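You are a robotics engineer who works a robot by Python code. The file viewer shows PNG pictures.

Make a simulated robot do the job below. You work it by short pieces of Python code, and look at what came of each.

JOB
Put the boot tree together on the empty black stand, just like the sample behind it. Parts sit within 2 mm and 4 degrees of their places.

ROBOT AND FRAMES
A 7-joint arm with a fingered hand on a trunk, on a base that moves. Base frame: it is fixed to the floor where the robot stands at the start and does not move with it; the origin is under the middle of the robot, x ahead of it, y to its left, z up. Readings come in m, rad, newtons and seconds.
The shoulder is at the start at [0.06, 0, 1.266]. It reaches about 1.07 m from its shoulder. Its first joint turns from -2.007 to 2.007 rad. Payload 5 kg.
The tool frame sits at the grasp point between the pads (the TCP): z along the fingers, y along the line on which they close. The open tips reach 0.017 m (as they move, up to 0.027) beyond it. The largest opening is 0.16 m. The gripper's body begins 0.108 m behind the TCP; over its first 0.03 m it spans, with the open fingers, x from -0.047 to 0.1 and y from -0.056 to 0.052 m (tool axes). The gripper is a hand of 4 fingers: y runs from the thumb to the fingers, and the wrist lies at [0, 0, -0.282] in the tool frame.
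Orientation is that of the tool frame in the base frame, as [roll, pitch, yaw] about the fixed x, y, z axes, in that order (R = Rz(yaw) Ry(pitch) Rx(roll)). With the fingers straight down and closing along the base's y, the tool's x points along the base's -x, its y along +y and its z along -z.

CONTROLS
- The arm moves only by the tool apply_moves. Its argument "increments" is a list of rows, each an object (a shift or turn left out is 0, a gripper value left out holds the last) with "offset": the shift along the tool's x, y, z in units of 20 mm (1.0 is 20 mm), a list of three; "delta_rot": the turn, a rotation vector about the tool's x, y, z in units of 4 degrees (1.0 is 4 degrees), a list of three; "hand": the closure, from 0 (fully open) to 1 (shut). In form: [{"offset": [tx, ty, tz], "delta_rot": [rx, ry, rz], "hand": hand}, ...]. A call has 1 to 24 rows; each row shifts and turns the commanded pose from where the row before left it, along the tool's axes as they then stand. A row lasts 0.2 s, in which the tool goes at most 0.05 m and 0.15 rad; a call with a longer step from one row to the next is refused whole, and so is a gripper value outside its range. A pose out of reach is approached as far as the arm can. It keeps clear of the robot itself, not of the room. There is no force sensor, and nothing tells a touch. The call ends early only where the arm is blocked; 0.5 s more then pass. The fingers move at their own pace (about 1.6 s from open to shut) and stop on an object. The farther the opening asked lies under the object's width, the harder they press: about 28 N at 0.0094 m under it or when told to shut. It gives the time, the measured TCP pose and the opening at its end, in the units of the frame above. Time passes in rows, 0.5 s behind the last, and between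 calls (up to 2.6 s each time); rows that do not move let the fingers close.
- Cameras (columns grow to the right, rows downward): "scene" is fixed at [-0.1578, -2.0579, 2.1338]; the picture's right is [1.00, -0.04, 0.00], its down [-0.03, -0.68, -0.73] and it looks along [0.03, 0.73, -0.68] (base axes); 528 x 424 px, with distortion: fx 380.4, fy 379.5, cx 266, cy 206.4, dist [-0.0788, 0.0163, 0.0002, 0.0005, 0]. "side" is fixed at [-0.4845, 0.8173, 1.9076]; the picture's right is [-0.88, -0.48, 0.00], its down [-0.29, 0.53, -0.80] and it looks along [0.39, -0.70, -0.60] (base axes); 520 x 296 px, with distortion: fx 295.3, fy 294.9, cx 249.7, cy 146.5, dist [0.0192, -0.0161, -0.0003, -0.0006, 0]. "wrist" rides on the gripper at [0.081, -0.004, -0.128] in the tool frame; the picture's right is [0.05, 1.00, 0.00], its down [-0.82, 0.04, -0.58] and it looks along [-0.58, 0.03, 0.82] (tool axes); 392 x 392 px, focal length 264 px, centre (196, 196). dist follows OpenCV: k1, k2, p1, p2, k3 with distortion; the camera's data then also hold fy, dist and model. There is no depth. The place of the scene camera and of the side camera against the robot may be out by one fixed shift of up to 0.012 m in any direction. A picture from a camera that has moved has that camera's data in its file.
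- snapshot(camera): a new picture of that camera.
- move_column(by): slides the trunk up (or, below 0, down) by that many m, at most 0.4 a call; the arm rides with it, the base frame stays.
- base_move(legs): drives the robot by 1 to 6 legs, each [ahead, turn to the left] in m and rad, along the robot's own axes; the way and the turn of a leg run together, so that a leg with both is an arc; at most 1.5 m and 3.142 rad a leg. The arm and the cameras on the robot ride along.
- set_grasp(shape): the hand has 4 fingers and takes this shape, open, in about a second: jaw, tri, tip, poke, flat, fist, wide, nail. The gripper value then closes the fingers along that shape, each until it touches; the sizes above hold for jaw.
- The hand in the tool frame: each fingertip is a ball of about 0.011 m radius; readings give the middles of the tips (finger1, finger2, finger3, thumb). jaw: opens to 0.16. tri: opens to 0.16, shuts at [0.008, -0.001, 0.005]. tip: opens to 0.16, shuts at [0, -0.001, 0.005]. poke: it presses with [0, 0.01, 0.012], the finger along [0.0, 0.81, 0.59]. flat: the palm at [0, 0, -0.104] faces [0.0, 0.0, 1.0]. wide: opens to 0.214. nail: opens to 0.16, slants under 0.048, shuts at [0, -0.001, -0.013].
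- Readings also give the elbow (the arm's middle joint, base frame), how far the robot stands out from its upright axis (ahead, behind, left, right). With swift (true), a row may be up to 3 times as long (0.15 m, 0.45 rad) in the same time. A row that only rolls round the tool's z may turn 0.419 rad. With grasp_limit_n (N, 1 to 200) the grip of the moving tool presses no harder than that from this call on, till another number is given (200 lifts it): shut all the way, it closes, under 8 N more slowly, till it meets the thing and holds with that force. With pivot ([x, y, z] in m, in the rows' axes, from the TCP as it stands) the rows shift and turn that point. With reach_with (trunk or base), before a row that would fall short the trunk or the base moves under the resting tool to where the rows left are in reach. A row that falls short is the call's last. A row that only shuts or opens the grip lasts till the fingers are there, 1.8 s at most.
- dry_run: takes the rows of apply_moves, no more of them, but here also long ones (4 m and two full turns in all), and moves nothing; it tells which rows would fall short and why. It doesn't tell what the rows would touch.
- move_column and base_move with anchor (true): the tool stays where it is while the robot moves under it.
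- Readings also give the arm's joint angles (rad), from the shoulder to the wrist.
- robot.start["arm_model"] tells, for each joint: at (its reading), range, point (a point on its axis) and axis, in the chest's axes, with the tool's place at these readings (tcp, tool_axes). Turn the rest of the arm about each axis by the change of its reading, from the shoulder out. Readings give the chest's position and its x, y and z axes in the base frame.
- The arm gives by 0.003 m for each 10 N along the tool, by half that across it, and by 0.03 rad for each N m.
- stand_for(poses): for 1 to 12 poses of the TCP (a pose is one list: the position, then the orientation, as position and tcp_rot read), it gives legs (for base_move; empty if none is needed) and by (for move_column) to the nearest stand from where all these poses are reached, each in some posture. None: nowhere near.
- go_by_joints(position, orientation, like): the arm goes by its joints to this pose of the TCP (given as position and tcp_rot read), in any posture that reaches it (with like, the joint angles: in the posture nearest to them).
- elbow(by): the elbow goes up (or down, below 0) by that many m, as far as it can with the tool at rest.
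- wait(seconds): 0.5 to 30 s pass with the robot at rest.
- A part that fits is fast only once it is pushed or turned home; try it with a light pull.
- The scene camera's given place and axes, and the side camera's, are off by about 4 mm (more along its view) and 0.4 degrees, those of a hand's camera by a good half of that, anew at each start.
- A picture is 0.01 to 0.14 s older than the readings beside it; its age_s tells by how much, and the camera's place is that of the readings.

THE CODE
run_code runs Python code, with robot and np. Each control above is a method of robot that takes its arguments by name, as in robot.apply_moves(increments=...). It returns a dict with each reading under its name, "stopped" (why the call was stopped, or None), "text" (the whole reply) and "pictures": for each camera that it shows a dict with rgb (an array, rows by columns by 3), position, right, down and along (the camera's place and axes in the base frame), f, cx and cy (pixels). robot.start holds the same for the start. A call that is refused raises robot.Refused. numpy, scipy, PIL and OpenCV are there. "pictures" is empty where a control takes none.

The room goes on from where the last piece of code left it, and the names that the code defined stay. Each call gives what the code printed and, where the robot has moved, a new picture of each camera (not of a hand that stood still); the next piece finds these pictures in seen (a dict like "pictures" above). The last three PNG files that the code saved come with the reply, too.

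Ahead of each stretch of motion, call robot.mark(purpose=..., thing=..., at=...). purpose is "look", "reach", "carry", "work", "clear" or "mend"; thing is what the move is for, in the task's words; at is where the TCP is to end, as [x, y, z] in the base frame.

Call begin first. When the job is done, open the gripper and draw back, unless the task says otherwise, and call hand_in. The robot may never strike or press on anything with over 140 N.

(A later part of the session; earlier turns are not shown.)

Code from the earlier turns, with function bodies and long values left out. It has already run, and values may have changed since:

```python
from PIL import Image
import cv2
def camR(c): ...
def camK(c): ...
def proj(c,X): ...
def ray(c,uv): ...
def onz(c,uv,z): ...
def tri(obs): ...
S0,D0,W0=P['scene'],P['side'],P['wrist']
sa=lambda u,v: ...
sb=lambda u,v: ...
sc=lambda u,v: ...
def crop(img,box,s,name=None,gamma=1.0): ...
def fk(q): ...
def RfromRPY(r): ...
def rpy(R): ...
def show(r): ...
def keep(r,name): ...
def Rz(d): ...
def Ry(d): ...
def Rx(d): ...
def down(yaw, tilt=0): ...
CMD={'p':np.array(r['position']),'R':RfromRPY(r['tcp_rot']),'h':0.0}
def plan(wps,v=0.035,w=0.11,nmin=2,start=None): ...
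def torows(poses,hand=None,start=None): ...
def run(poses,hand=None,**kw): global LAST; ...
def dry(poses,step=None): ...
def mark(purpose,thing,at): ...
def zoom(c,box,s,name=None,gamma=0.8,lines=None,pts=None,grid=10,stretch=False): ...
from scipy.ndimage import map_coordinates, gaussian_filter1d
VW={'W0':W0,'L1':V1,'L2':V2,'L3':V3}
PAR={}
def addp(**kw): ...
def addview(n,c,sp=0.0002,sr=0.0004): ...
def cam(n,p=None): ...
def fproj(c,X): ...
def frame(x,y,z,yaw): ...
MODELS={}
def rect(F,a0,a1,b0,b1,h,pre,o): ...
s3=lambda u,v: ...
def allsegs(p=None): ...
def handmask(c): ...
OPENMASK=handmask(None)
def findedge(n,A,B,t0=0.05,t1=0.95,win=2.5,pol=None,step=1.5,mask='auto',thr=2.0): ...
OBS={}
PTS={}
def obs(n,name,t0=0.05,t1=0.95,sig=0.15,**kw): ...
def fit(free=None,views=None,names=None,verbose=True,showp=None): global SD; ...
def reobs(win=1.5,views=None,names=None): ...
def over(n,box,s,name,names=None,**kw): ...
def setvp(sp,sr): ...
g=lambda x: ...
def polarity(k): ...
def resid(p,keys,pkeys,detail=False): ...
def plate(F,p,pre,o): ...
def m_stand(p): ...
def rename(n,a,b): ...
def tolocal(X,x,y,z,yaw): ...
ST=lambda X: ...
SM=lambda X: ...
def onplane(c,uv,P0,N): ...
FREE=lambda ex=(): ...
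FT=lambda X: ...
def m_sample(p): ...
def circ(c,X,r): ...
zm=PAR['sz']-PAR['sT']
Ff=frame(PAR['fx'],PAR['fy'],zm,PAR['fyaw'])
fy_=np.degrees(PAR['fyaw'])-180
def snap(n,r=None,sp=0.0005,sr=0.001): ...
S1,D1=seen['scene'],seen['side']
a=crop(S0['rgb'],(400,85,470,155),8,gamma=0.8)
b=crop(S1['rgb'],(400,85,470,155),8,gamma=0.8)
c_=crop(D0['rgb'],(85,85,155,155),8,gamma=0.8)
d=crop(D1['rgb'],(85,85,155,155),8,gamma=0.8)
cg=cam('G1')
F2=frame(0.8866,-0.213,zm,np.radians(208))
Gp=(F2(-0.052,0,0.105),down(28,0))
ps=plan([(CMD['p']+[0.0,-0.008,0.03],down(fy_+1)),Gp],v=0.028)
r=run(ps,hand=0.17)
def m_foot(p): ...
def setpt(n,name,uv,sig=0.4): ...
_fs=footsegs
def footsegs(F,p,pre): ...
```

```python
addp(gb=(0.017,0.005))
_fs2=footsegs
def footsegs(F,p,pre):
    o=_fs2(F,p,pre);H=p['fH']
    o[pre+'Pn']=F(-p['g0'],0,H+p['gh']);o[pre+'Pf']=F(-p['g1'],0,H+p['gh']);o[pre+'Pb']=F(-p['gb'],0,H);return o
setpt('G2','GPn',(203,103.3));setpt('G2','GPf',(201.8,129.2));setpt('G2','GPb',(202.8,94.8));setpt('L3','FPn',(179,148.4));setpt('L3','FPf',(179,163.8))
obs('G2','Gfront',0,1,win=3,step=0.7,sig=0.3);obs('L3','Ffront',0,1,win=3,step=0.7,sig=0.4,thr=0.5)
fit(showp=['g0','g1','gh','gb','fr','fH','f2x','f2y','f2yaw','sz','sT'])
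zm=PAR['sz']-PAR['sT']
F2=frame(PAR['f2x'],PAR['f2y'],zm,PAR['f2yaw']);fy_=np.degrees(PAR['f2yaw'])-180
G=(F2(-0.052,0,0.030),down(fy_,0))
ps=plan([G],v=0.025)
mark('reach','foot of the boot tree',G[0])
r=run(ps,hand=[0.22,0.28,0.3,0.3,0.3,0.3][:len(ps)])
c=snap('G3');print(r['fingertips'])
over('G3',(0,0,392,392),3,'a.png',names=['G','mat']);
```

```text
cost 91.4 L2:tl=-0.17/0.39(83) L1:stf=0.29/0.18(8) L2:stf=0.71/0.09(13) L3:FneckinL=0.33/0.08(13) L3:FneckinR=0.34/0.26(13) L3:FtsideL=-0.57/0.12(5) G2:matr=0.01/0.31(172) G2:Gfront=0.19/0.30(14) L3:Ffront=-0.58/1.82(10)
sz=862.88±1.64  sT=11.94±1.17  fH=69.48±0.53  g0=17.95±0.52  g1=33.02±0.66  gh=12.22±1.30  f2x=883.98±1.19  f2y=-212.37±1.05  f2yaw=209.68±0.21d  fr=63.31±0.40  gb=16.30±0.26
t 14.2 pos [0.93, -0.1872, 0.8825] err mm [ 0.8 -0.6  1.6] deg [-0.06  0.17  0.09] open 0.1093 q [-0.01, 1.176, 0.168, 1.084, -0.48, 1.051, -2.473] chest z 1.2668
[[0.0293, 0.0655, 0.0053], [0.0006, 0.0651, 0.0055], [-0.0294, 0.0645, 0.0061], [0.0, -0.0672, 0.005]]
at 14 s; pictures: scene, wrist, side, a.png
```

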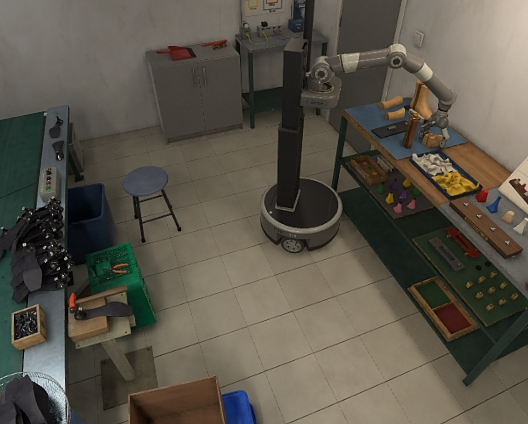

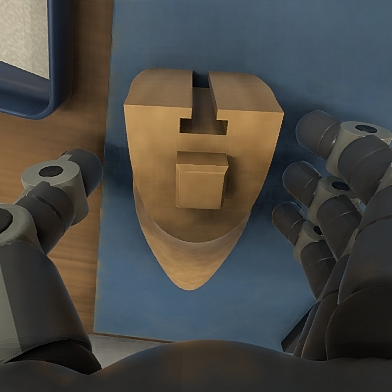

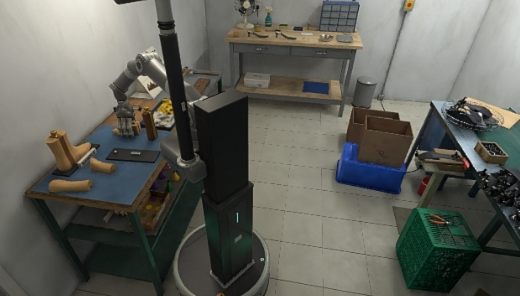

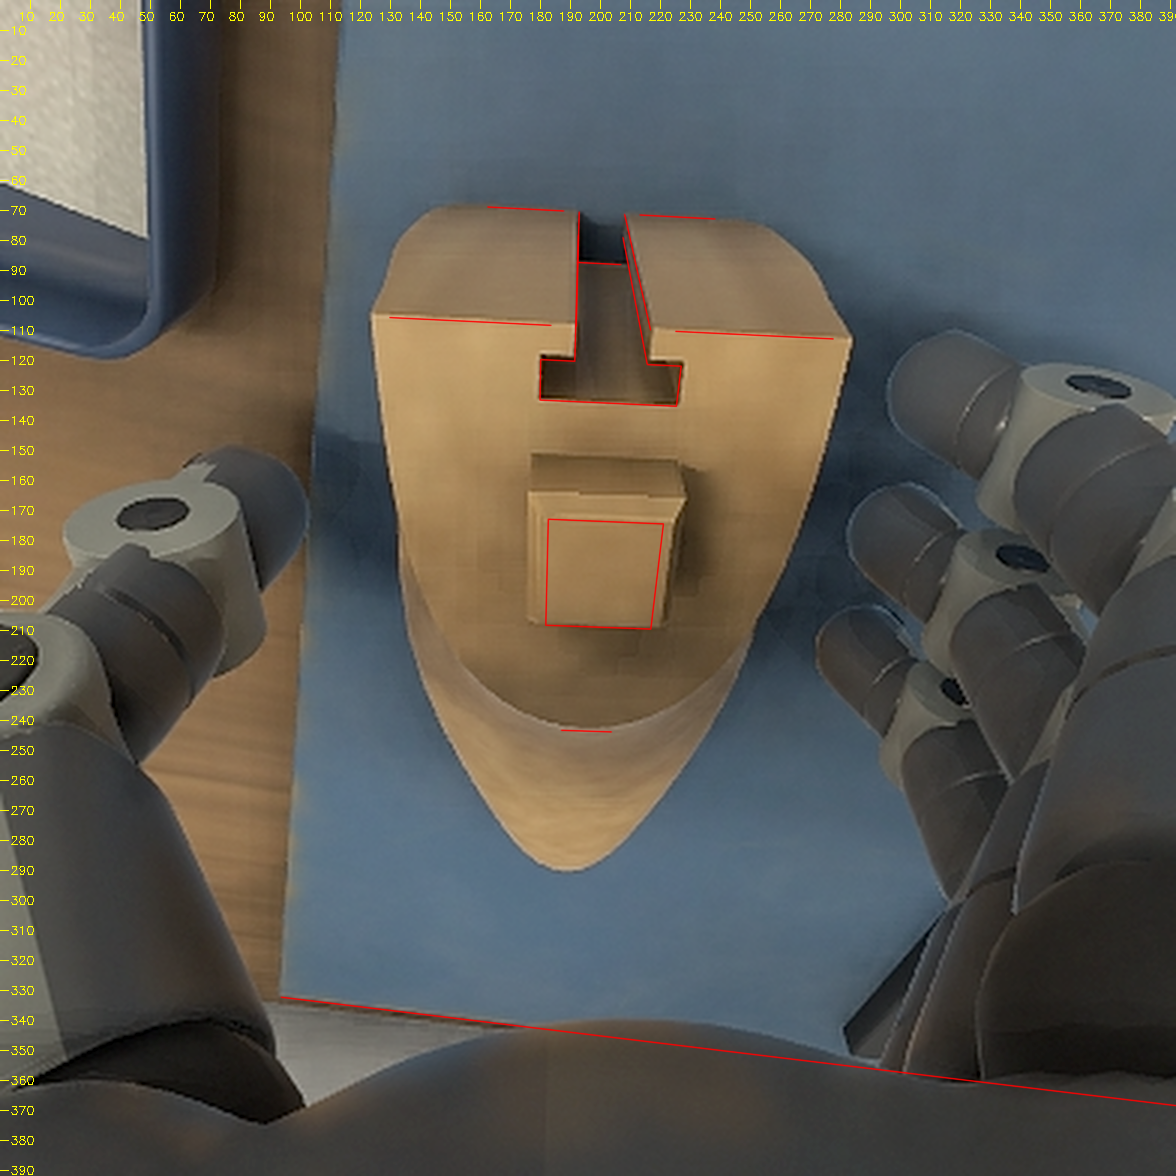

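```python
OBS.pop(('L3','Ffront',0),None)
mark('reach','foot of the boot tree',CMD['p'])
r=run([(CMD['p'],CMD['R'])],hand=1.0)
c=snap('G4');print(r['fingertips'])
over('G4',(0,0,392,392),3,'a.png',names=['G','mat']);
```

```text
t 16.8 pos [0.9296, -0.1852, 0.8817] err mm [0.4 1.4 0.8] deg [-0.06  0.17 -0.03] open 0.0657 q [-0.01, 1.176, 0.168, 1.086, -0.478, 1.049, -2.47] chest z 1.2668
[[0.0298, 0.0404, 0.0061], [0.0, 0.0437, 0.006], [-0.0296, 0.0431, 0.0068], [0.0, -0.0466, 0.0035]]
at 17 s; pictures: scene, wrist, side, a.png
```

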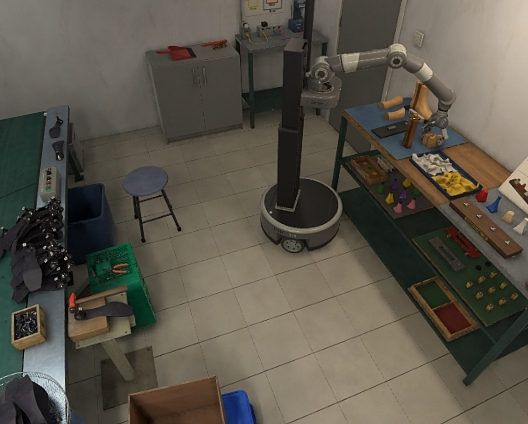

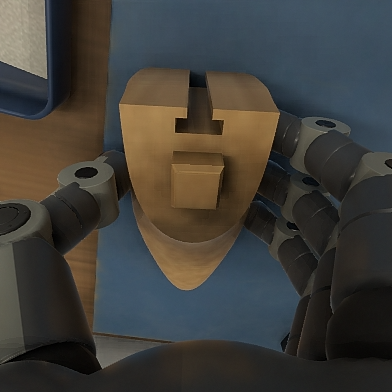

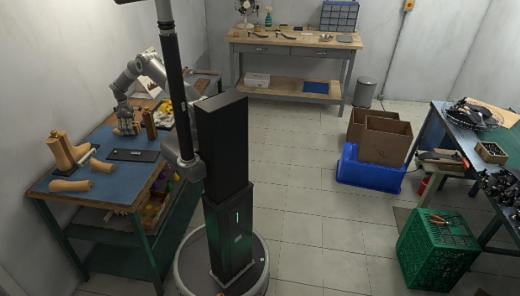

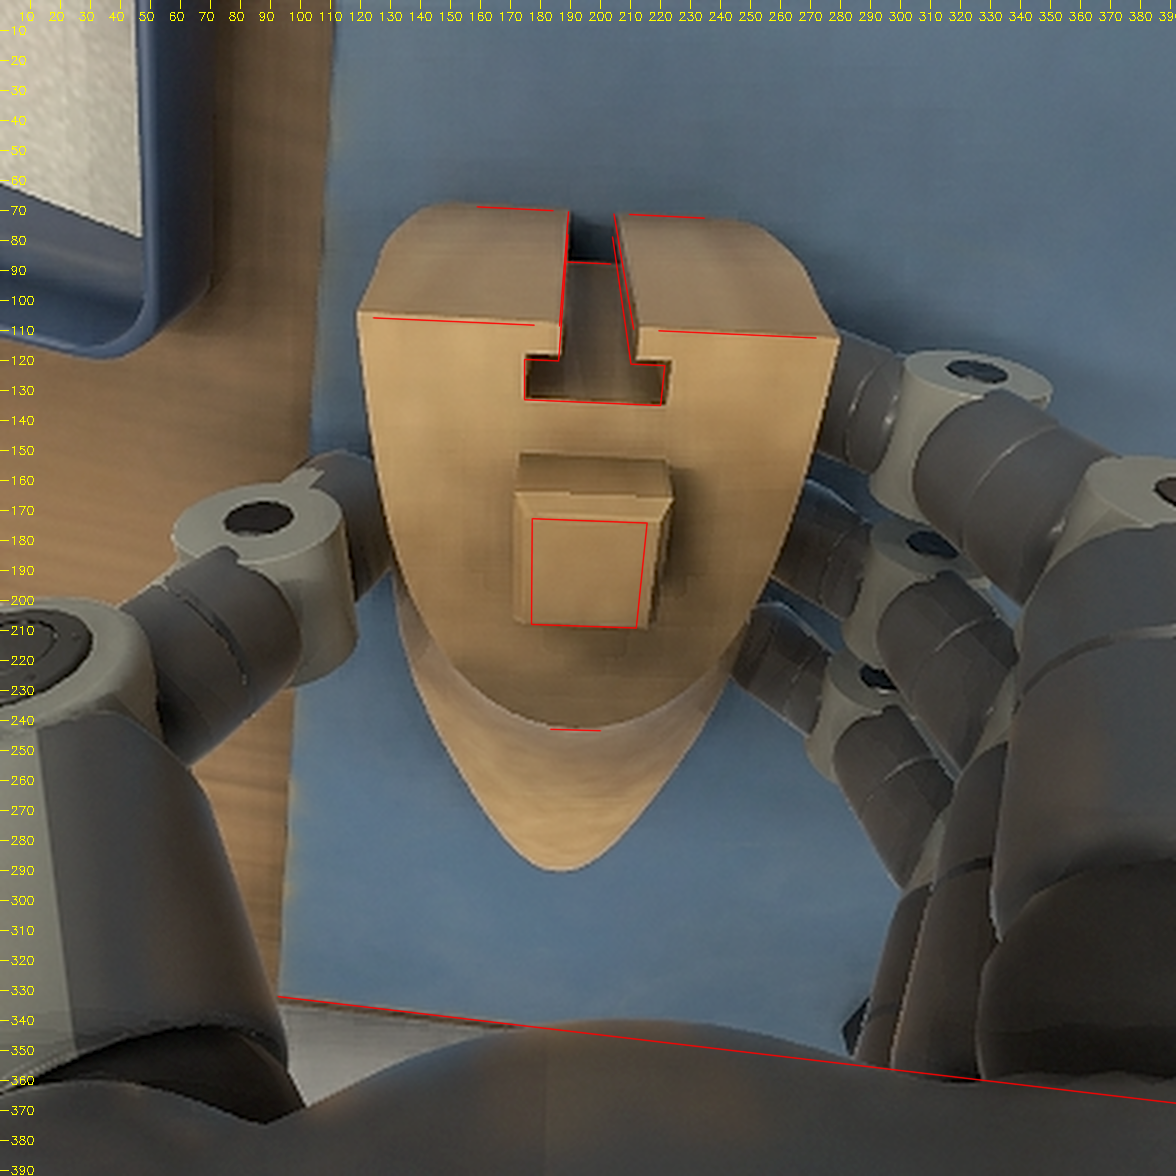

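```python
for n_ in ('G3',):
    VW[n_]['mask']=np.zeros((392,392),np.uint8)
    for s_ in ('GbotL','GbotR','GtopL','GtopR'): obs(n_,s_,0.05,0.9,sig=0.2,win=2.5)
    for s_ in ('Gtback','GtsideL','GtsideR','GlipL','GlipR'): obs(n_,s_,0.15,0.85,sig=0.3,win=2.5,step=0.8)
    obs(n_,'Gfront',0,1,win=2.5,step=0.7,sig=0.4);obs(n_,'GneckL',0.1,0.9,sig=0.3,win=1.5);obs(n_,'GneckR',0.1,0.9,sig=0.3,win=1.5)
setpt('G3','Gtoe',(189,290.3),0.6)
fit(showp=['g0','g1','gh','gb','fr','fH','f2x','f2y','f2yaw','sz','sT','toeL','toeH','toeY','sx','sy','syaw','wf','cx','cy','cz'])
Fs=frame(PAR['sx'],PAR['sy'],PAR['sz'],PAR['syaw']);sy_=np.degrees(PAR['syaw']);ye=sy_-180
p0=CMD['p']
C1=(Fs(0.078,0,0.10),down(ye+4))
wp=[(p0+[0,0.004,0.04],down(fy_-1)),(np.array([0.925,-0.11,0.975]),down(-35)),(np.array([0.885,-0.03,0.98]),down(-105)),C1]
ps=plan(wp,v=0.03,w=0.135)
WK=np.array([0.762,-0.207])
def clear(ps,pts):
    return min(np.linalg.norm((p+R@np.array(q))[:2]-WK) for p,R in ps for q in pts)
print(len(ps),clear(ps,[(-0.125,0,0),(0.1,0,0),(0,-0.106,0),(0.05,0.1,0),(-0.05,0.1,0)]));dry(ps)
```

```text
cost 83.9 L1:un=0.14/0.27(52) L2:tl=-0.16/0.39(83) L1:stf=0.36/0.18(8) L2:stf=0.75/0.09(13) L3:FtopR=0.19/0.24(12) L3:FneckinR=0.36/0.25(13) L3:FtsideL=-0.62/0.12(5) L3:FlipR=0.33/0.12(4) G2:matr=0.00/0.31(172) G2:Gfront=-0.14/0.30(14) G3:Gfront=0.16/0.34(24)
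cx=0.62±0.86  cy=0.87±1.12  cz=-1.52±1.38  sx=742.28±1.15  sy=-21.68±1.06  sz=863.28±1.61  syaw=22.86±0.13d  sT=12.38±1.13  wf=50.73±0.37  fH=69.41±0.51  g0=17.84±0.51  g1=32.89±0.65  gh=12.51±1.30  f2x=883.92±1.12  f2y=-212.38±1.01  f2yaw=209.54±0.16d  toeL=170.71±2.41  toeH=19.01±2.09  toeY=-0.13±0.35  fr=63.02±0.39  gb=16.27±0.25
31 0.07253201500509379
every row is in reach
fingertips at the last pose, as now bent (base frame): [[0.86, -0.014, 0.957], [0.835, -0.031, 0.957], [0.808, -0.043, 0.957], [0.794, 0.049, 0.959]]
at 17 s; pictures: scene, wrist, side
```

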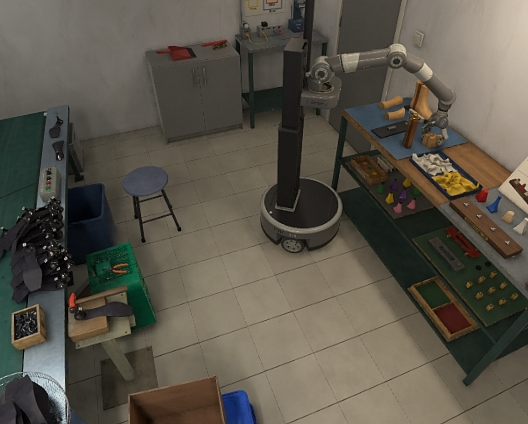

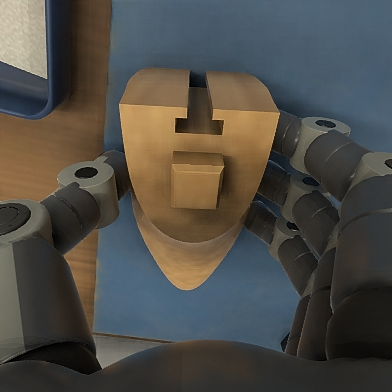

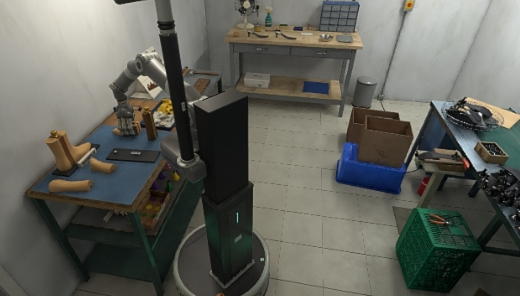

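```python
mark('carry','foot of the boot tree',C1[0])
r=run(plan([(p0+[0,0.001,0.02],down(fy_-1)),(p0+[0,0.012,0.055],down(fy_-14))],v=0.02,w=0.1))
c=snap('H0');print(r['fingertips'])
d=np.abs(c['rgb'][110:230,150:250].astype(float)-VW['G4']['rgb'][110:230,150:250]).mean();print(d)
if r['opening']>0.06:
    ps=plan([(np.array([0.925,-0.11,0.975]),down(-38)),(np.array([0.885,-0.03,0.98]),down(-105)),C1],v=0.03,w=0.145)
    print(len(ps),clear(ps,[(-0.125,0,0),(0.1,0,0),(0,-0.106,0),(0.05,0.1,0),(-0.05,0.1,0)]))
    r=run(ps);c=snap('H1');print(r['fingertips'])
    over('H1',(0,0,392,392),3,'a.png',names=['t','b','p','u']);
```

```text
t 18.5 pos [0.9302, -0.1744, 0.9363] err mm [1.  0.2 0.4] deg [-0.15  0.2   0.11] open 0.0244 q [-0.063, 1.068, 0.096, 1.136, -0.405, 1.107, -2.276] chest z 1.2666
[[0.03, 0.0155, 0.0036], [0.0006, 0.0196, 0.0041], [-0.0305, 0.0191, 0.0034], [0.0001, -0.0153, -0.0007]]
33.29516666666667
at 18 s; pictures: scene, wrist, side
```

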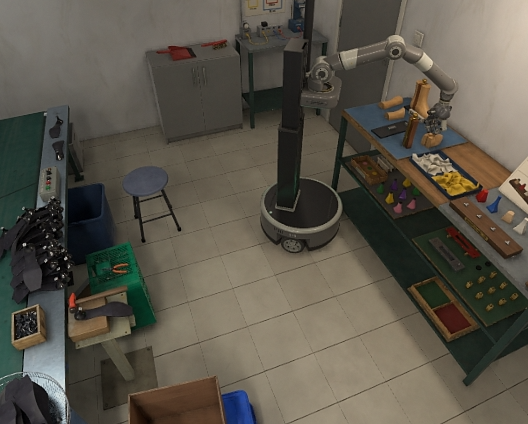

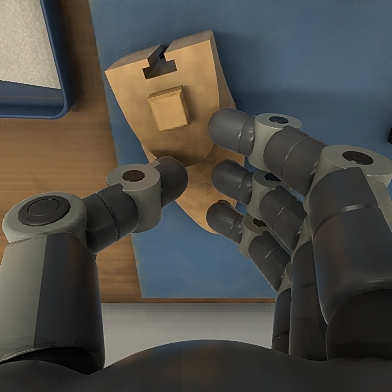

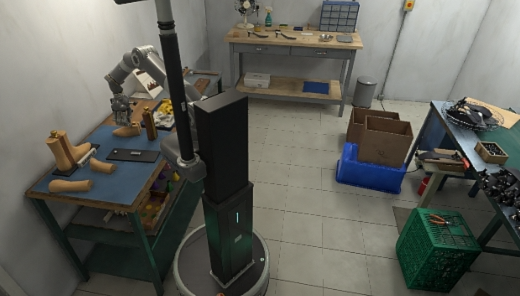

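```python
zm=PAR['sz']-PAR['sT']
F2=frame(PAR['f2x'],PAR['f2y'],zm,PAR['f2yaw']);cg=cam('G3')
FL=lambda X:tolocal(X,PAR['f2x'],PAR['f2y'],zm,PAR['f2yaw'])
Nb=F2(1,0,0)-F2(0,0,0)
# outline of the back face: wood against blue
im=VW['G3']['rgb'].astype(float);w=im[...,0]-im[...,2]
for v in range(69,113,3):
    row=w[v];L=None
    us=[u for u in range(115,292) if (row[u]-0)*(row[u+1]-0)<0]
    out=[]
    for u in (us[0],us[-1]) if us else []:
        uu=u+0.5+row[u]/(row[u]-row[u+1]);X=FL(onplane(cg,(uu,v+0.5),F2(0,0,0),Nb));out.append(np.round(X[1:]*1000,1))
    print(v,out)
zoom(VW['H0'],(80,10,290,260),4,'a.png');zoom(VW['G1'],(0,0,230,240),4,'b.png',stretch=True)
s=robot.snapshot(camera='side')['pictures']['side'];s2=robot.snapshot(camera='scene')['pictures']['scene']
Image.fromarray(np.hstack([crop(s['rgb'],(95,85,165,155),9,gamma=0.8),crop(s2['rgb'],(400,85,470,155),9,gamma=0.8)])).save('c.png')
```

```text
69 [array([ 8.7, -0.8]), array([ 8.7, -0.8])]
72 [array([31. , 14.3]), array([-20.1,  -0.4])]
75 [array([31.3, 21.9]), array([-3.3, 12.5])]
78 [array([31.4, 28.8]), array([-30.5,  12.8])]
81 [array([31.1, 35. ]), array([-31. ,  19.8])]
84 [array([30.6, 40.7]), array([-31.1,  26.3])]
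87 [array([29.9, 45.9]), array([-31.2,  32.3])]
90 [array([29.3, 50.7]), array([-30.7,  37.9])]
93 [array([28.7, 55.1]), array([-30.2,  43.1])]
96 [array([28.3, 59.3]), array([-29.5,  48. ])]
99 [array([28. , 63.3]), array([-28.9,  52.6])]
102 [array([27.7, 66.9]), array([-28.5,  56.8])]
105 [array([27.2, 70.3]), array([-28.2,  60.8])]
108 [array([26.5, 73.5]), array([26.5, 73.5])]
111 [array([25.8, 76.5]), array([-27.6,  67.9])]
at 18 s; pictures: a.png, b.png, c.png
```

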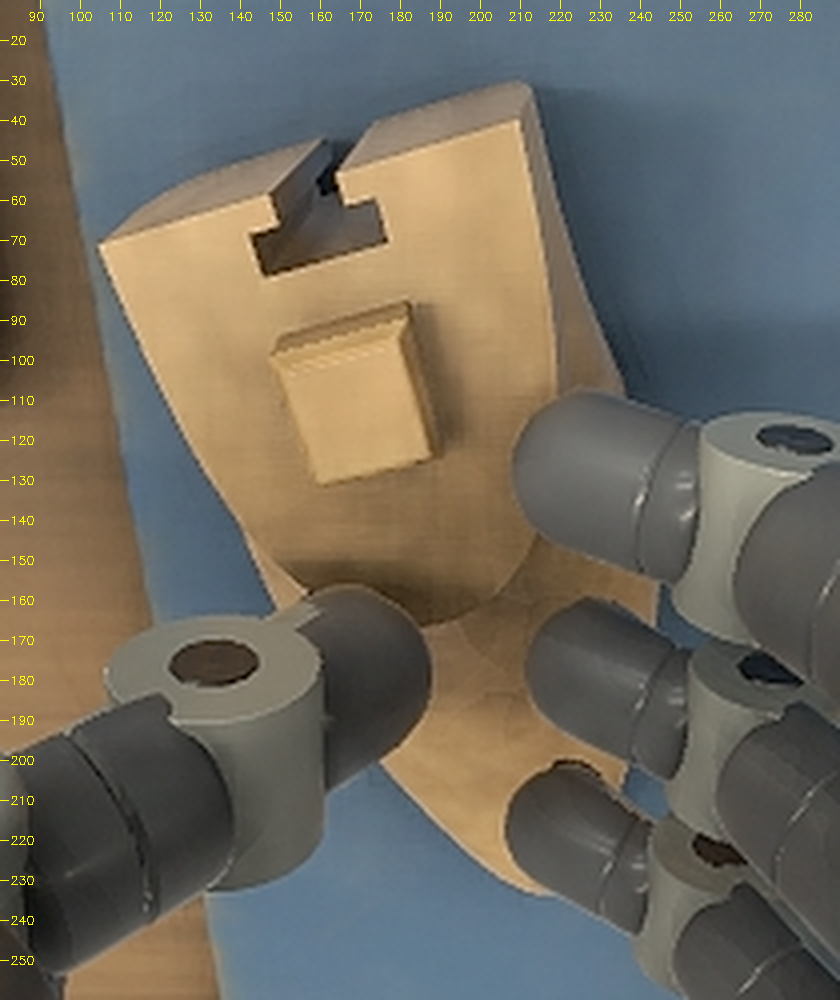

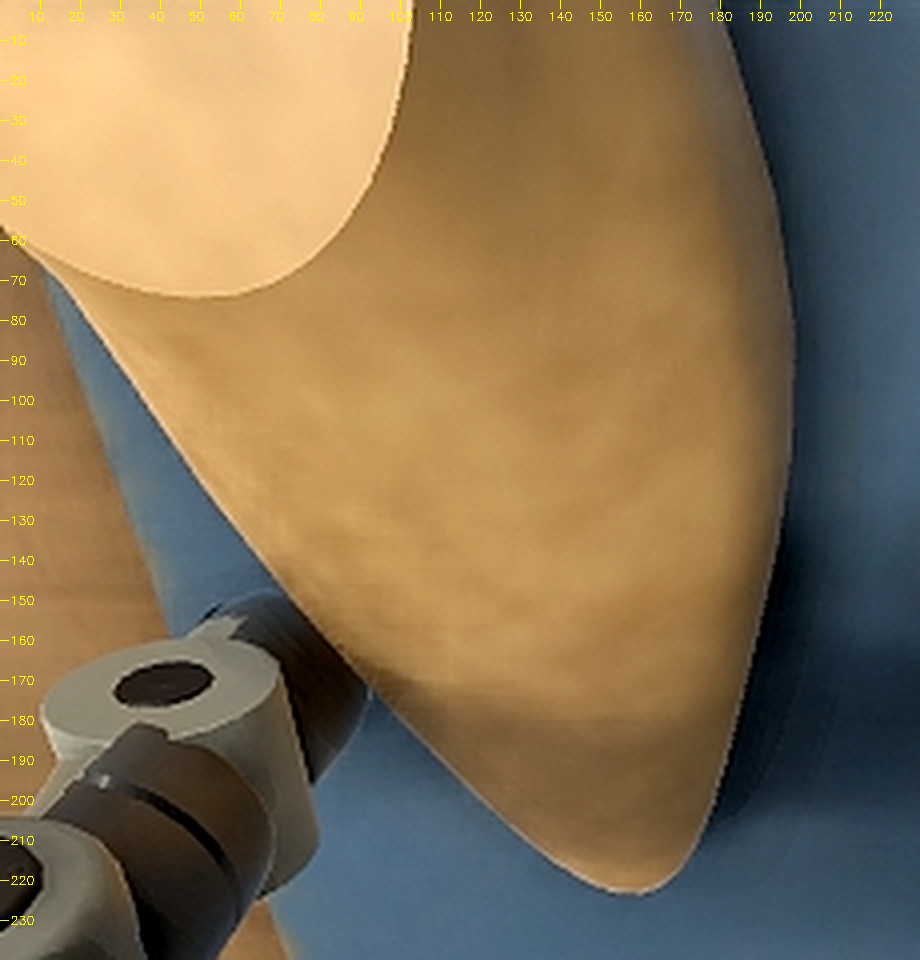

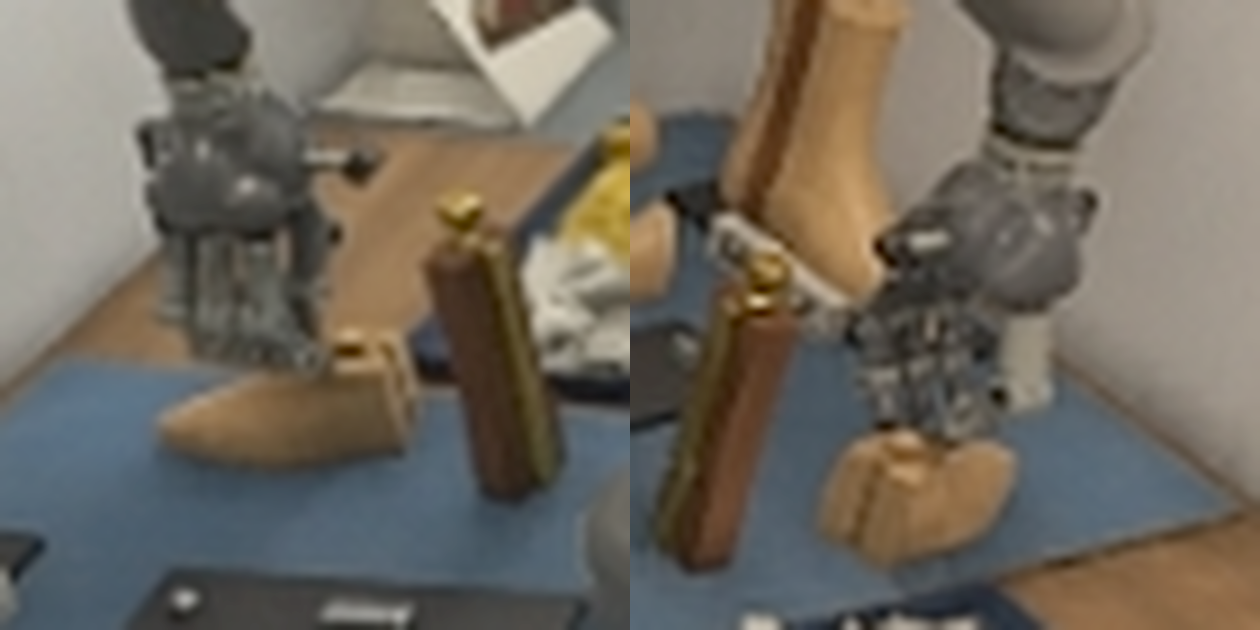

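```python
addp(f3x=(0.875,.02),f3y=(-0.215,.02),f3yaw=(np.radians(212),.2))
def m_foot(p):
    o={}
    for pre,a in (('F','f'),('G','f2'),('H','f3')): o.update(footsegs(frame(p[a+'x'],p[a+'y'],p['sz']-p['sT']+p['fdz'],p[a+'yaw']),p,pre))
    return o
MODELS['foot']=m_foot
ch=cam('H0');A=onz(ch,(105,71),zm+PAR['fH']);B=onz(ch,(210.3,40),zm+PAR['fH']);print(A,B,np.linalg.norm(A-B))
PAR['f3x'],PAR['f3y']=((A+B)/2)[:2];PAR['f3yaw']=np.arctan2(*(B-A)[[1,0]])+np.pi/2
VW['H0']['mask']=np.zeros((392,392),np.uint8)
for s_ in ('HtopL','HtopR'): obs('H0',s_,0.05,0.9,sig=0.2,win=3)
for s_ in ('Htback','HtsideL','HtsideR','HlipL','HlipR'): obs('H0',s_,0.15,0.85,sig=0.3,win=3,step=0.8)
setpt('H0','HPf',(174,128),0.7)
fit(showp=['f2x','f2y','f2yaw','f3x','f3y','f3yaw'])
print(VW['G3']['position'],VW['G4']['position'],VW['G3']['along'],VW['G4']['along'])
import matplotlib;matplotlib.use('Agg');import matplotlib.pyplot as plt
def woodmap(n):
    im=VW[n]['rgb'].astype(float);return (im[...,0]-im[...,2])/(im[...,0]+im[...,2]+1)
fig,ax=plt.subplots(1,4,figsize=(16,5))
views=[('L3',(PAR['fx'],PAR['fy'],PAR['fyaw'])),('L1',(PAR['fx'],PAR['fy'],PAR['fyaw']))]+[(n,(PAR['f2x'],PAR['f2y'],PAR['f2yaw'])) for n in('G1','G2','G3')]+[('H0',(PAR['f3x'],PAR['f3y'],PAR['f3yaw']))]
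Y,Z=np.meshgrid(np.arange(-0.05,0.05,0.0003),np.arange(0,0.075,0.0003))
for a_,aa in zip(ax,(-0.022,-0.05,-0.08,-0.11)):
    for (n,(x,y,yaw)),col in zip(views,'rgbcmk'):
        X=(Rz(np.degrees(yaw))@np.stack([np.full(Y.size,aa),Y.ravel(),Z.ravel()])).T+[x,y,zm]
        uv=fproj(cam(n),X)-0.5;w=map_coordinates(woodmap(n),[uv[:,1],uv[:,0]],order=1,cval=np.nan).reshape(Y.shape)
        a_.contour(np.abs(Y)*1000,Z*1000,w,[0.06],colors=col,linewidths=0.8)
    a_.set_aspect('equal');a_.set_title(str(aa));a_.grid();a_.set_xlim(0,50)
plt.tight_layout();plt.savefig('a.png',dpi=90);plt.close()
```

```text
[ 0.8931 -0.2337  0.9203] [ 0.8636 -0.1883  0.9203] 0.05421757699306671
cost 84.2 L1:un=0.14/0.27(52) L2:tl=-0.16/0.39(83) L1:stf=0.36/0.18(8) L2:stf=0.75/0.09(13) L3:FtopR=0.19/0.24(12) L3:FneckinR=0.35/0.25(13) L3:FtsideL=-0.63/0.12(5) L3:FlipR=0.31/0.12(4) G2:matr=0.00/0.31(172) G2:Gfront=-0.14/0.30(14) G3:Gfront=0.15/0.34(24)
f2x=883.91±1.12  f2y=-212.39±1.01  f2yaw=209.54±0.16d  f3x=878.44±1.22  f3y=-211.35±1.05  f3yaw=213.26±0.23d
[ 0.8632 -0.2303  1.0083] [ 0.8621 -0.2288  1.0085] [ 0.484   0.3109 -0.818 ] [ 0.485   0.3109 -0.8174]
Traceback (most recent call last):
  File "code33", line 16, in <module>
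    import matplotlib;matplotlib.use('Agg');import matplotlib.pyplot as plt
    ^^^^^^^^^^^^^^^^^
ModuleNotFoundError: No module named 'matplotlib'
at 18 s; pictures: none, as the robot has not moved
```

```python
def woodmap(n):
    im=VW[n]['rgb'].astype(float);return (im[...,0]-im[...,2])/(im[...,0]+im[...,2]+1)
views=[('L3',(PAR['fx'],PAR['fy'],PAR['fyaw'])),('L1',(PAR['fx'],PAR['fy'],PAR['fyaw']))]+[(n,(PAR['f2x'],PAR['f2y'],PAR['f2yaw'])) for n in('G1','G2','G3')]+[('H0',(PAR['f3x'],PAR['f3y'],PAR['f3yaw']))]
cols=[(255,0,0),(0,160,0),(0,0,255),(0,190,190),(220,0,220),(0,0,0)]
st=0.000125
Y,Z=np.meshgrid(np.arange(0,0.045,st),np.arange(0.075,0,-st));tiles=[]
for aa in (-0.022,-0.05,-0.08,-0.11):
    T=np.full(Y.shape+(3,),255,np.uint8);T[::40]=215;T[:,::40]=215;T[::80]=160 ;T[:,::80]=160
    for (n,(x,y,yaw)),col in zip(views,cols):
      for sg in (1,-1):
        X=(Rz(np.degrees(yaw))@np.stack([np.full(Y.size,aa),sg*Y.ravel(),Z.ravel()])).T+[x,y,zm]
        uv=fproj(cam(n),X)-0.5;w=map_coordinates(woodmap(n),[uv[:,1],uv[:,0]],order=1,cval=np.nan).reshape(Y.shape)-0.06
        e=np.zeros(Y.shape,bool);e[:,1:]|=(w[:,1:]*w[:,:-1]<0);e[1:]|=(w[1:]*w[:-1]<0);T[e]=col
    cv2.putText(T,str(aa),(5,20),0,0.6,(0,0,0),1);tiles.append(T)
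Image.fromarray(np.hstack(tiles)).save('a.png')
```

```text
at 18 s; pictures: a.png
```

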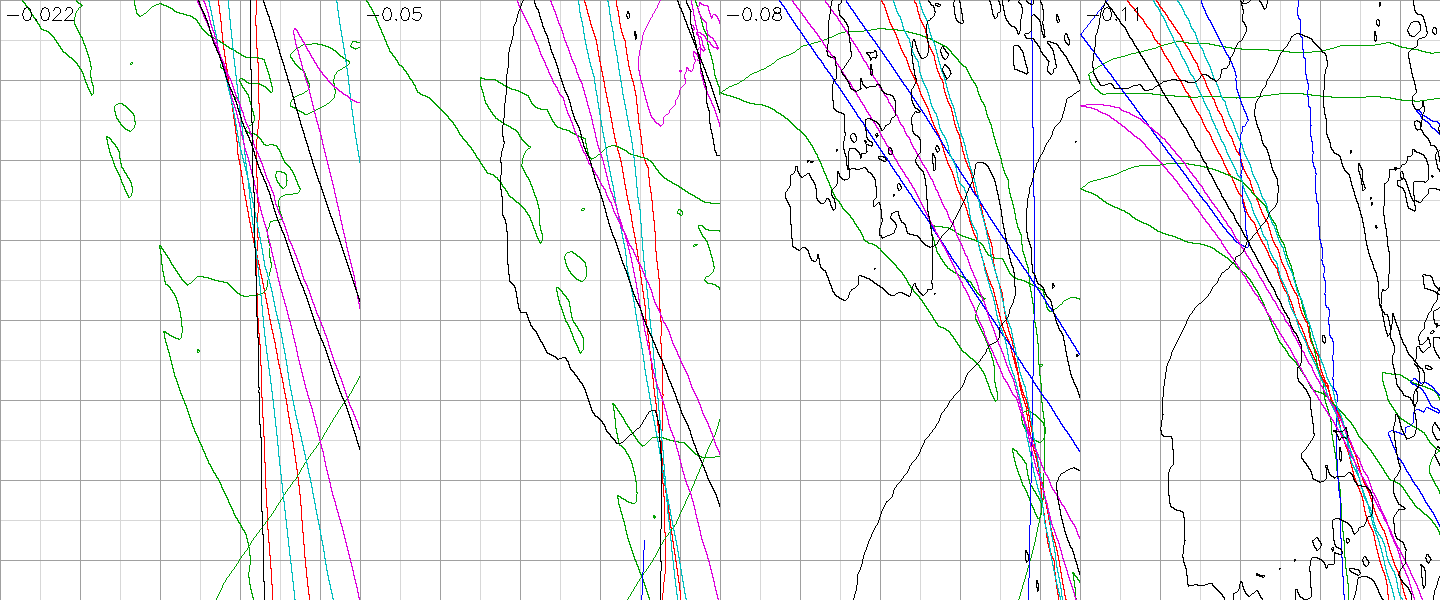

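```python
F3=frame(PAR['f3x'],PAR['f3y'],zm,PAR['f3yaw']);fy_=np.degrees(PAR['f3yaw'])-180
G=(F3(-0.048,0,0.0212),down(fy_,0))
pa=CMD['p'].copy();ya=fy_
top=(np.r_[G[0][:2],pa[2]+0.002],G[1])
ps1=[(pa+[0,0,0.003],CMD['R'])]+plan([top],start=(pa+[0,0,0.003],CMD['R']),w=0.08,nmin=4)[:]
ps2=plan([G],start=top,v=0.02)
print(len(ps1),len(ps2))
mark('mend','foot of the boot tree',G[0])
r=run(ps1+ps2,hand=0.3)
c=snap('G5');print(r['fingertips'])
over('G5',(0,0,392,392),3,'a.png',names=['H','mat']);
```

```text
7 6
t 21.6 pos [0.9181, -0.1857, 0.8712] err mm [-0.5 -0.7 -0.9] deg [-0.15  0.17 -0.05] open 0.1095 q [-0.01, 1.162, 0.161, 1.147, -0.464, 0.991, -2.506] chest z 1.2667
[[0.0292, 0.0657, 0.006], [0.0004, 0.0657, 0.0067], [-0.0309, 0.0659, 0.0061], [0.0008, -0.0688, 0.0042]]
at 22 s; pictures: scene, wrist, side, a.png
```

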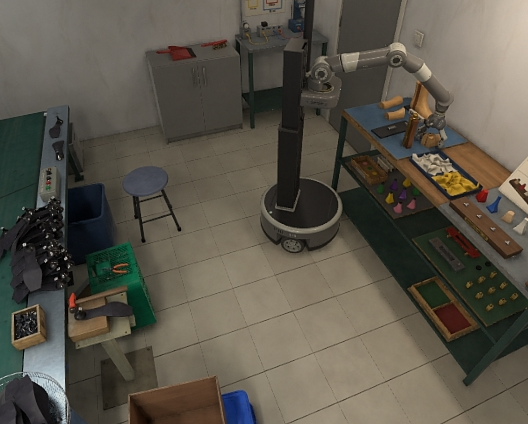

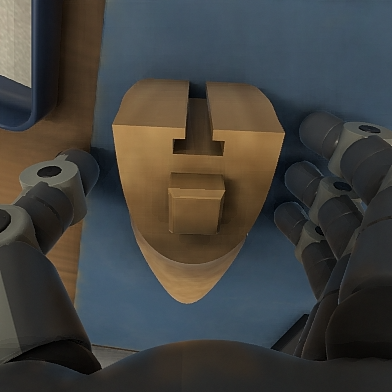

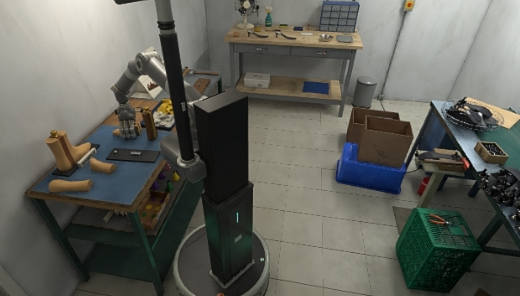

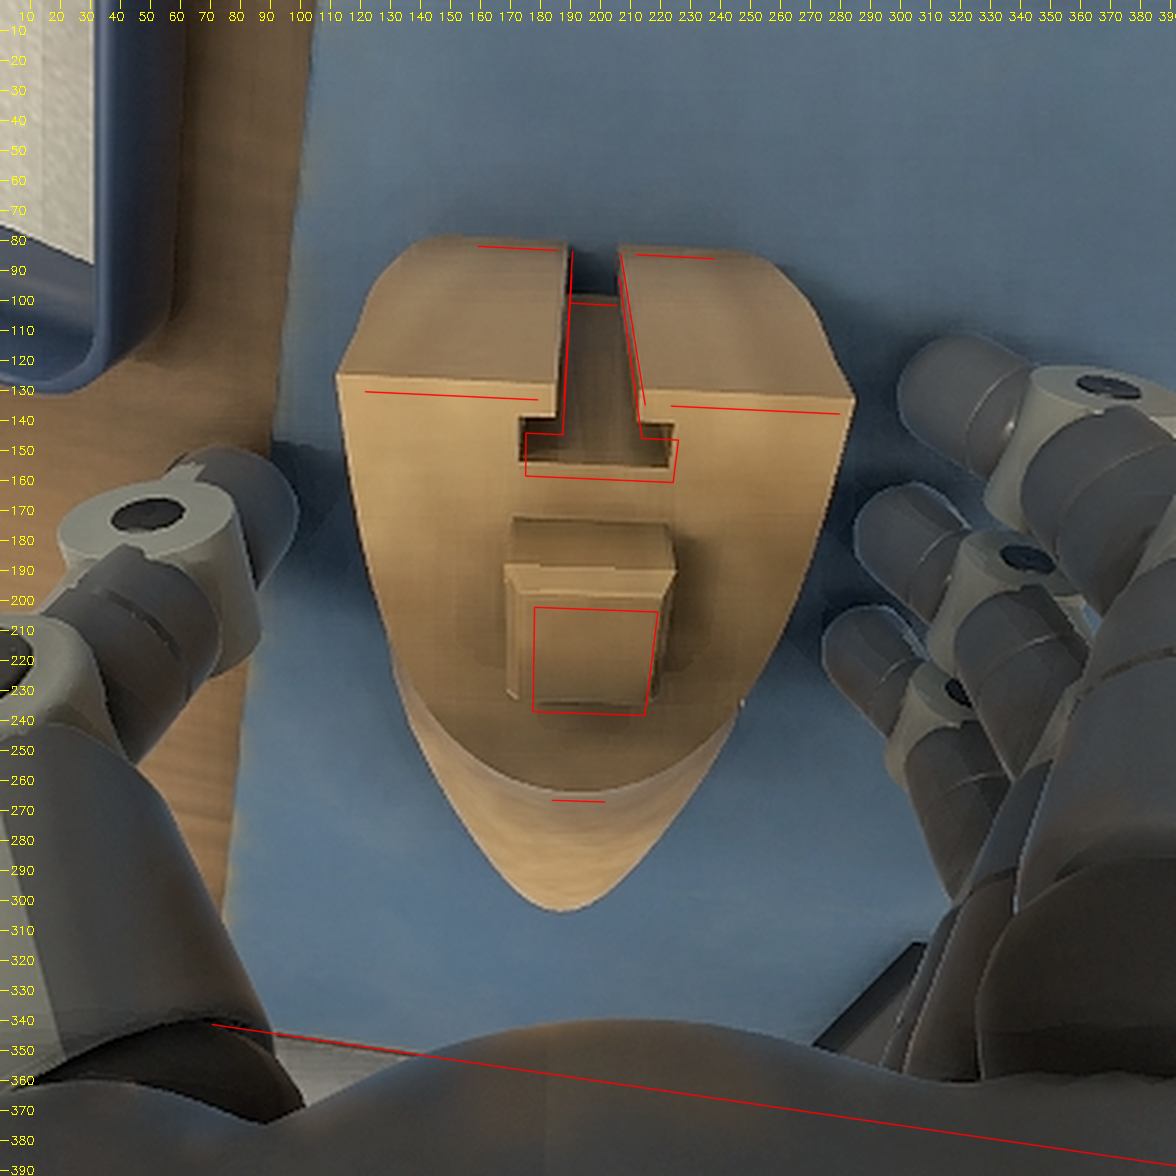

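```python
mark('mend','foot of the boot tree',CMD['p'])
r=run([(CMD['p'],CMD['R'])],hand=1.0)
c=snap('G6');print(r['fingertips'])
p0=CMD['p'].copy()
mark('carry','foot of the boot tree',p0+[0,0,0.012])
r=run([(p0+[0,0,z],CMD['R']) for z in (0.002,0.006,0.012)])
c=snap('H2');print(r['fingertips'])
Image.fromarray(np.hstack([zoom(VW['G6'],(50,50,350,330),2),zoom(VW['H2'],(50,50,350,330),2)])).save('a.png')
```

```text
t 24.3 pos [0.9183, -0.1859, 0.871] err mm [-0.3 -0.9 -1.1] deg [-0.1   0.21 -0.05] open 0.0661 q [-0.009, 1.164, 0.161, 1.145, -0.464, 0.993, -2.51] chest z 1.2666
[[0.0302, 0.0403, 0.0064], [-0.0002, 0.0444, 0.0065], [-0.0294, 0.0445, 0.0065], [-0.0004, -0.0463, 0.004]]
t 25.4 pos [0.9196, -0.1849, 0.8831] err mm [ 1.   0.1 -1. ] deg [-0.15  0.17  0.06] open 0.066 q [-0.01, 1.141, 0.161, 1.154, -0.468, 1.007, -2.513] chest z 1.2666
[[0.0302, 0.0403, 0.0064], [-0.0002, 0.0444, 0.0065], [-0.0294, 0.0445, 0.0065], [-0.0004, -0.0463, 0.004]]
at 25 s; pictures: scene, wrist, side, a.png
```

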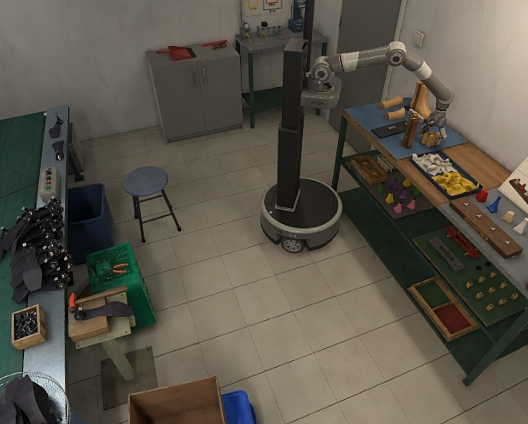

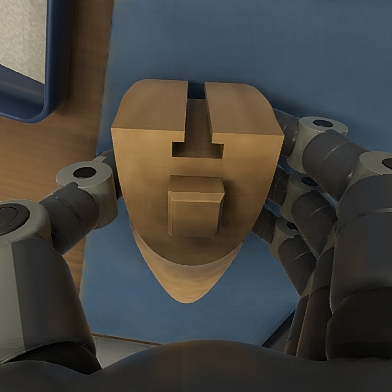

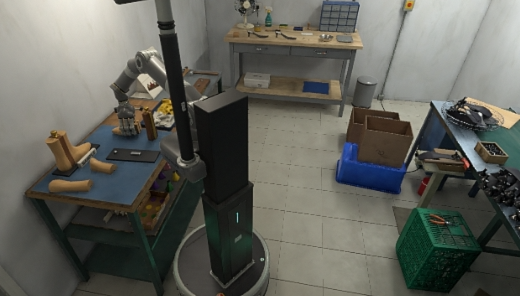

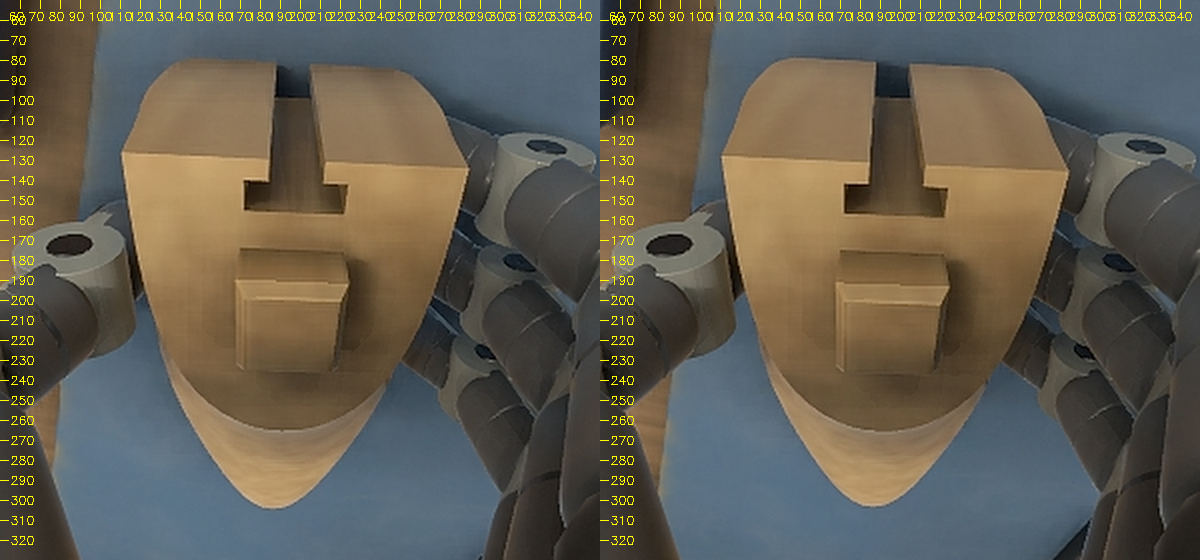

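```python
C1=(Fs(0.078,0,0.075),down(ye+5))
p0=CMD['p'].copy()
A1=(p0+[0.004,0.02,0.035],down(fy_-16))
mark('carry','foot of the boot tree',C1[0])
ps=plan([(p0+[0,0.003,0.014],down(fy_-3)),A1,(np.array([0.925,-0.105,0.932]),down(-42)),(np.array([0.885,-0.035,0.938]),down(-105)),C1],v=0.025,w=0.12)
print(len(ps),clear(ps,[(-0.125,0,0),(0.1,0,0),(0,-0.106,0),(0.05,0.1,0),(-0.05,0.1,0)]))
r=run(plan([(p0+[0,0.003,0.014],down(fy_-3)),A1],v=0.012,w=0.08))
c=snap('H3');print(r['fingertips'])
d=np.abs(c['rgb'][130:230,150:250].astype(float)-VW['H2']['rgb'][130:230,150:250]).mean();print(d)
if r['opening']>0.064:
    ps=plan([(np.array([0.925,-0.105,0.932]),down(-42)),(np.array([0.885,-0.035,0.938]),down(-105)),C1],v=0.03,w=0.145)
    print(len(ps),clear(ps,[(-0.125,0,0),(0.1,0,0),(0,-0.106,0),(0.05,0.1,0),(-0.05,0.1,0)]))
    r=run(ps);c=snap('H4');print(r['fingertips'])
    over('H4',(0,0,392,392),3,'a.png',names=['t','b','p','u']);
```

```text
30 0.0663030899301632
t 27.2 pos [0.9248, -0.1649, 0.9192] err mm [2.2 0.1 0.1] deg [0.04 0.19 0.02] open 0.066 q [-0.063, 1.08, 0.115, 1.168, -0.414, 1.056, -2.262] chest z 1.2666
[[0.0302, 0.0403, 0.0064], [-0.0002, 0.0444, 0.0065], [-0.0294, 0.0445, 0.0065], [-0.0004, -0.0463, 0.004]]
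10.703666666666667
23 0.06703691767337523
t 32.2 pos [0.8148, 0.0092, 0.9368] err mm [ 0.6  0.6 -1.5] deg [-0.18 -0.22  0.04] open 0.066 q [-0.81, 0.883, -0.56, 1.7, 0.417, 0.869, 0.483] chest z 1.266
[[0.0302, 0.0403, 0.0064], [-0.0002, 0.0444, 0.0065], [-0.0294, 0.0445, 0.0065], [-0.0004, -0.0463, 0.004]]
at 32 s; pictures: scene, wrist, side, a.png
```

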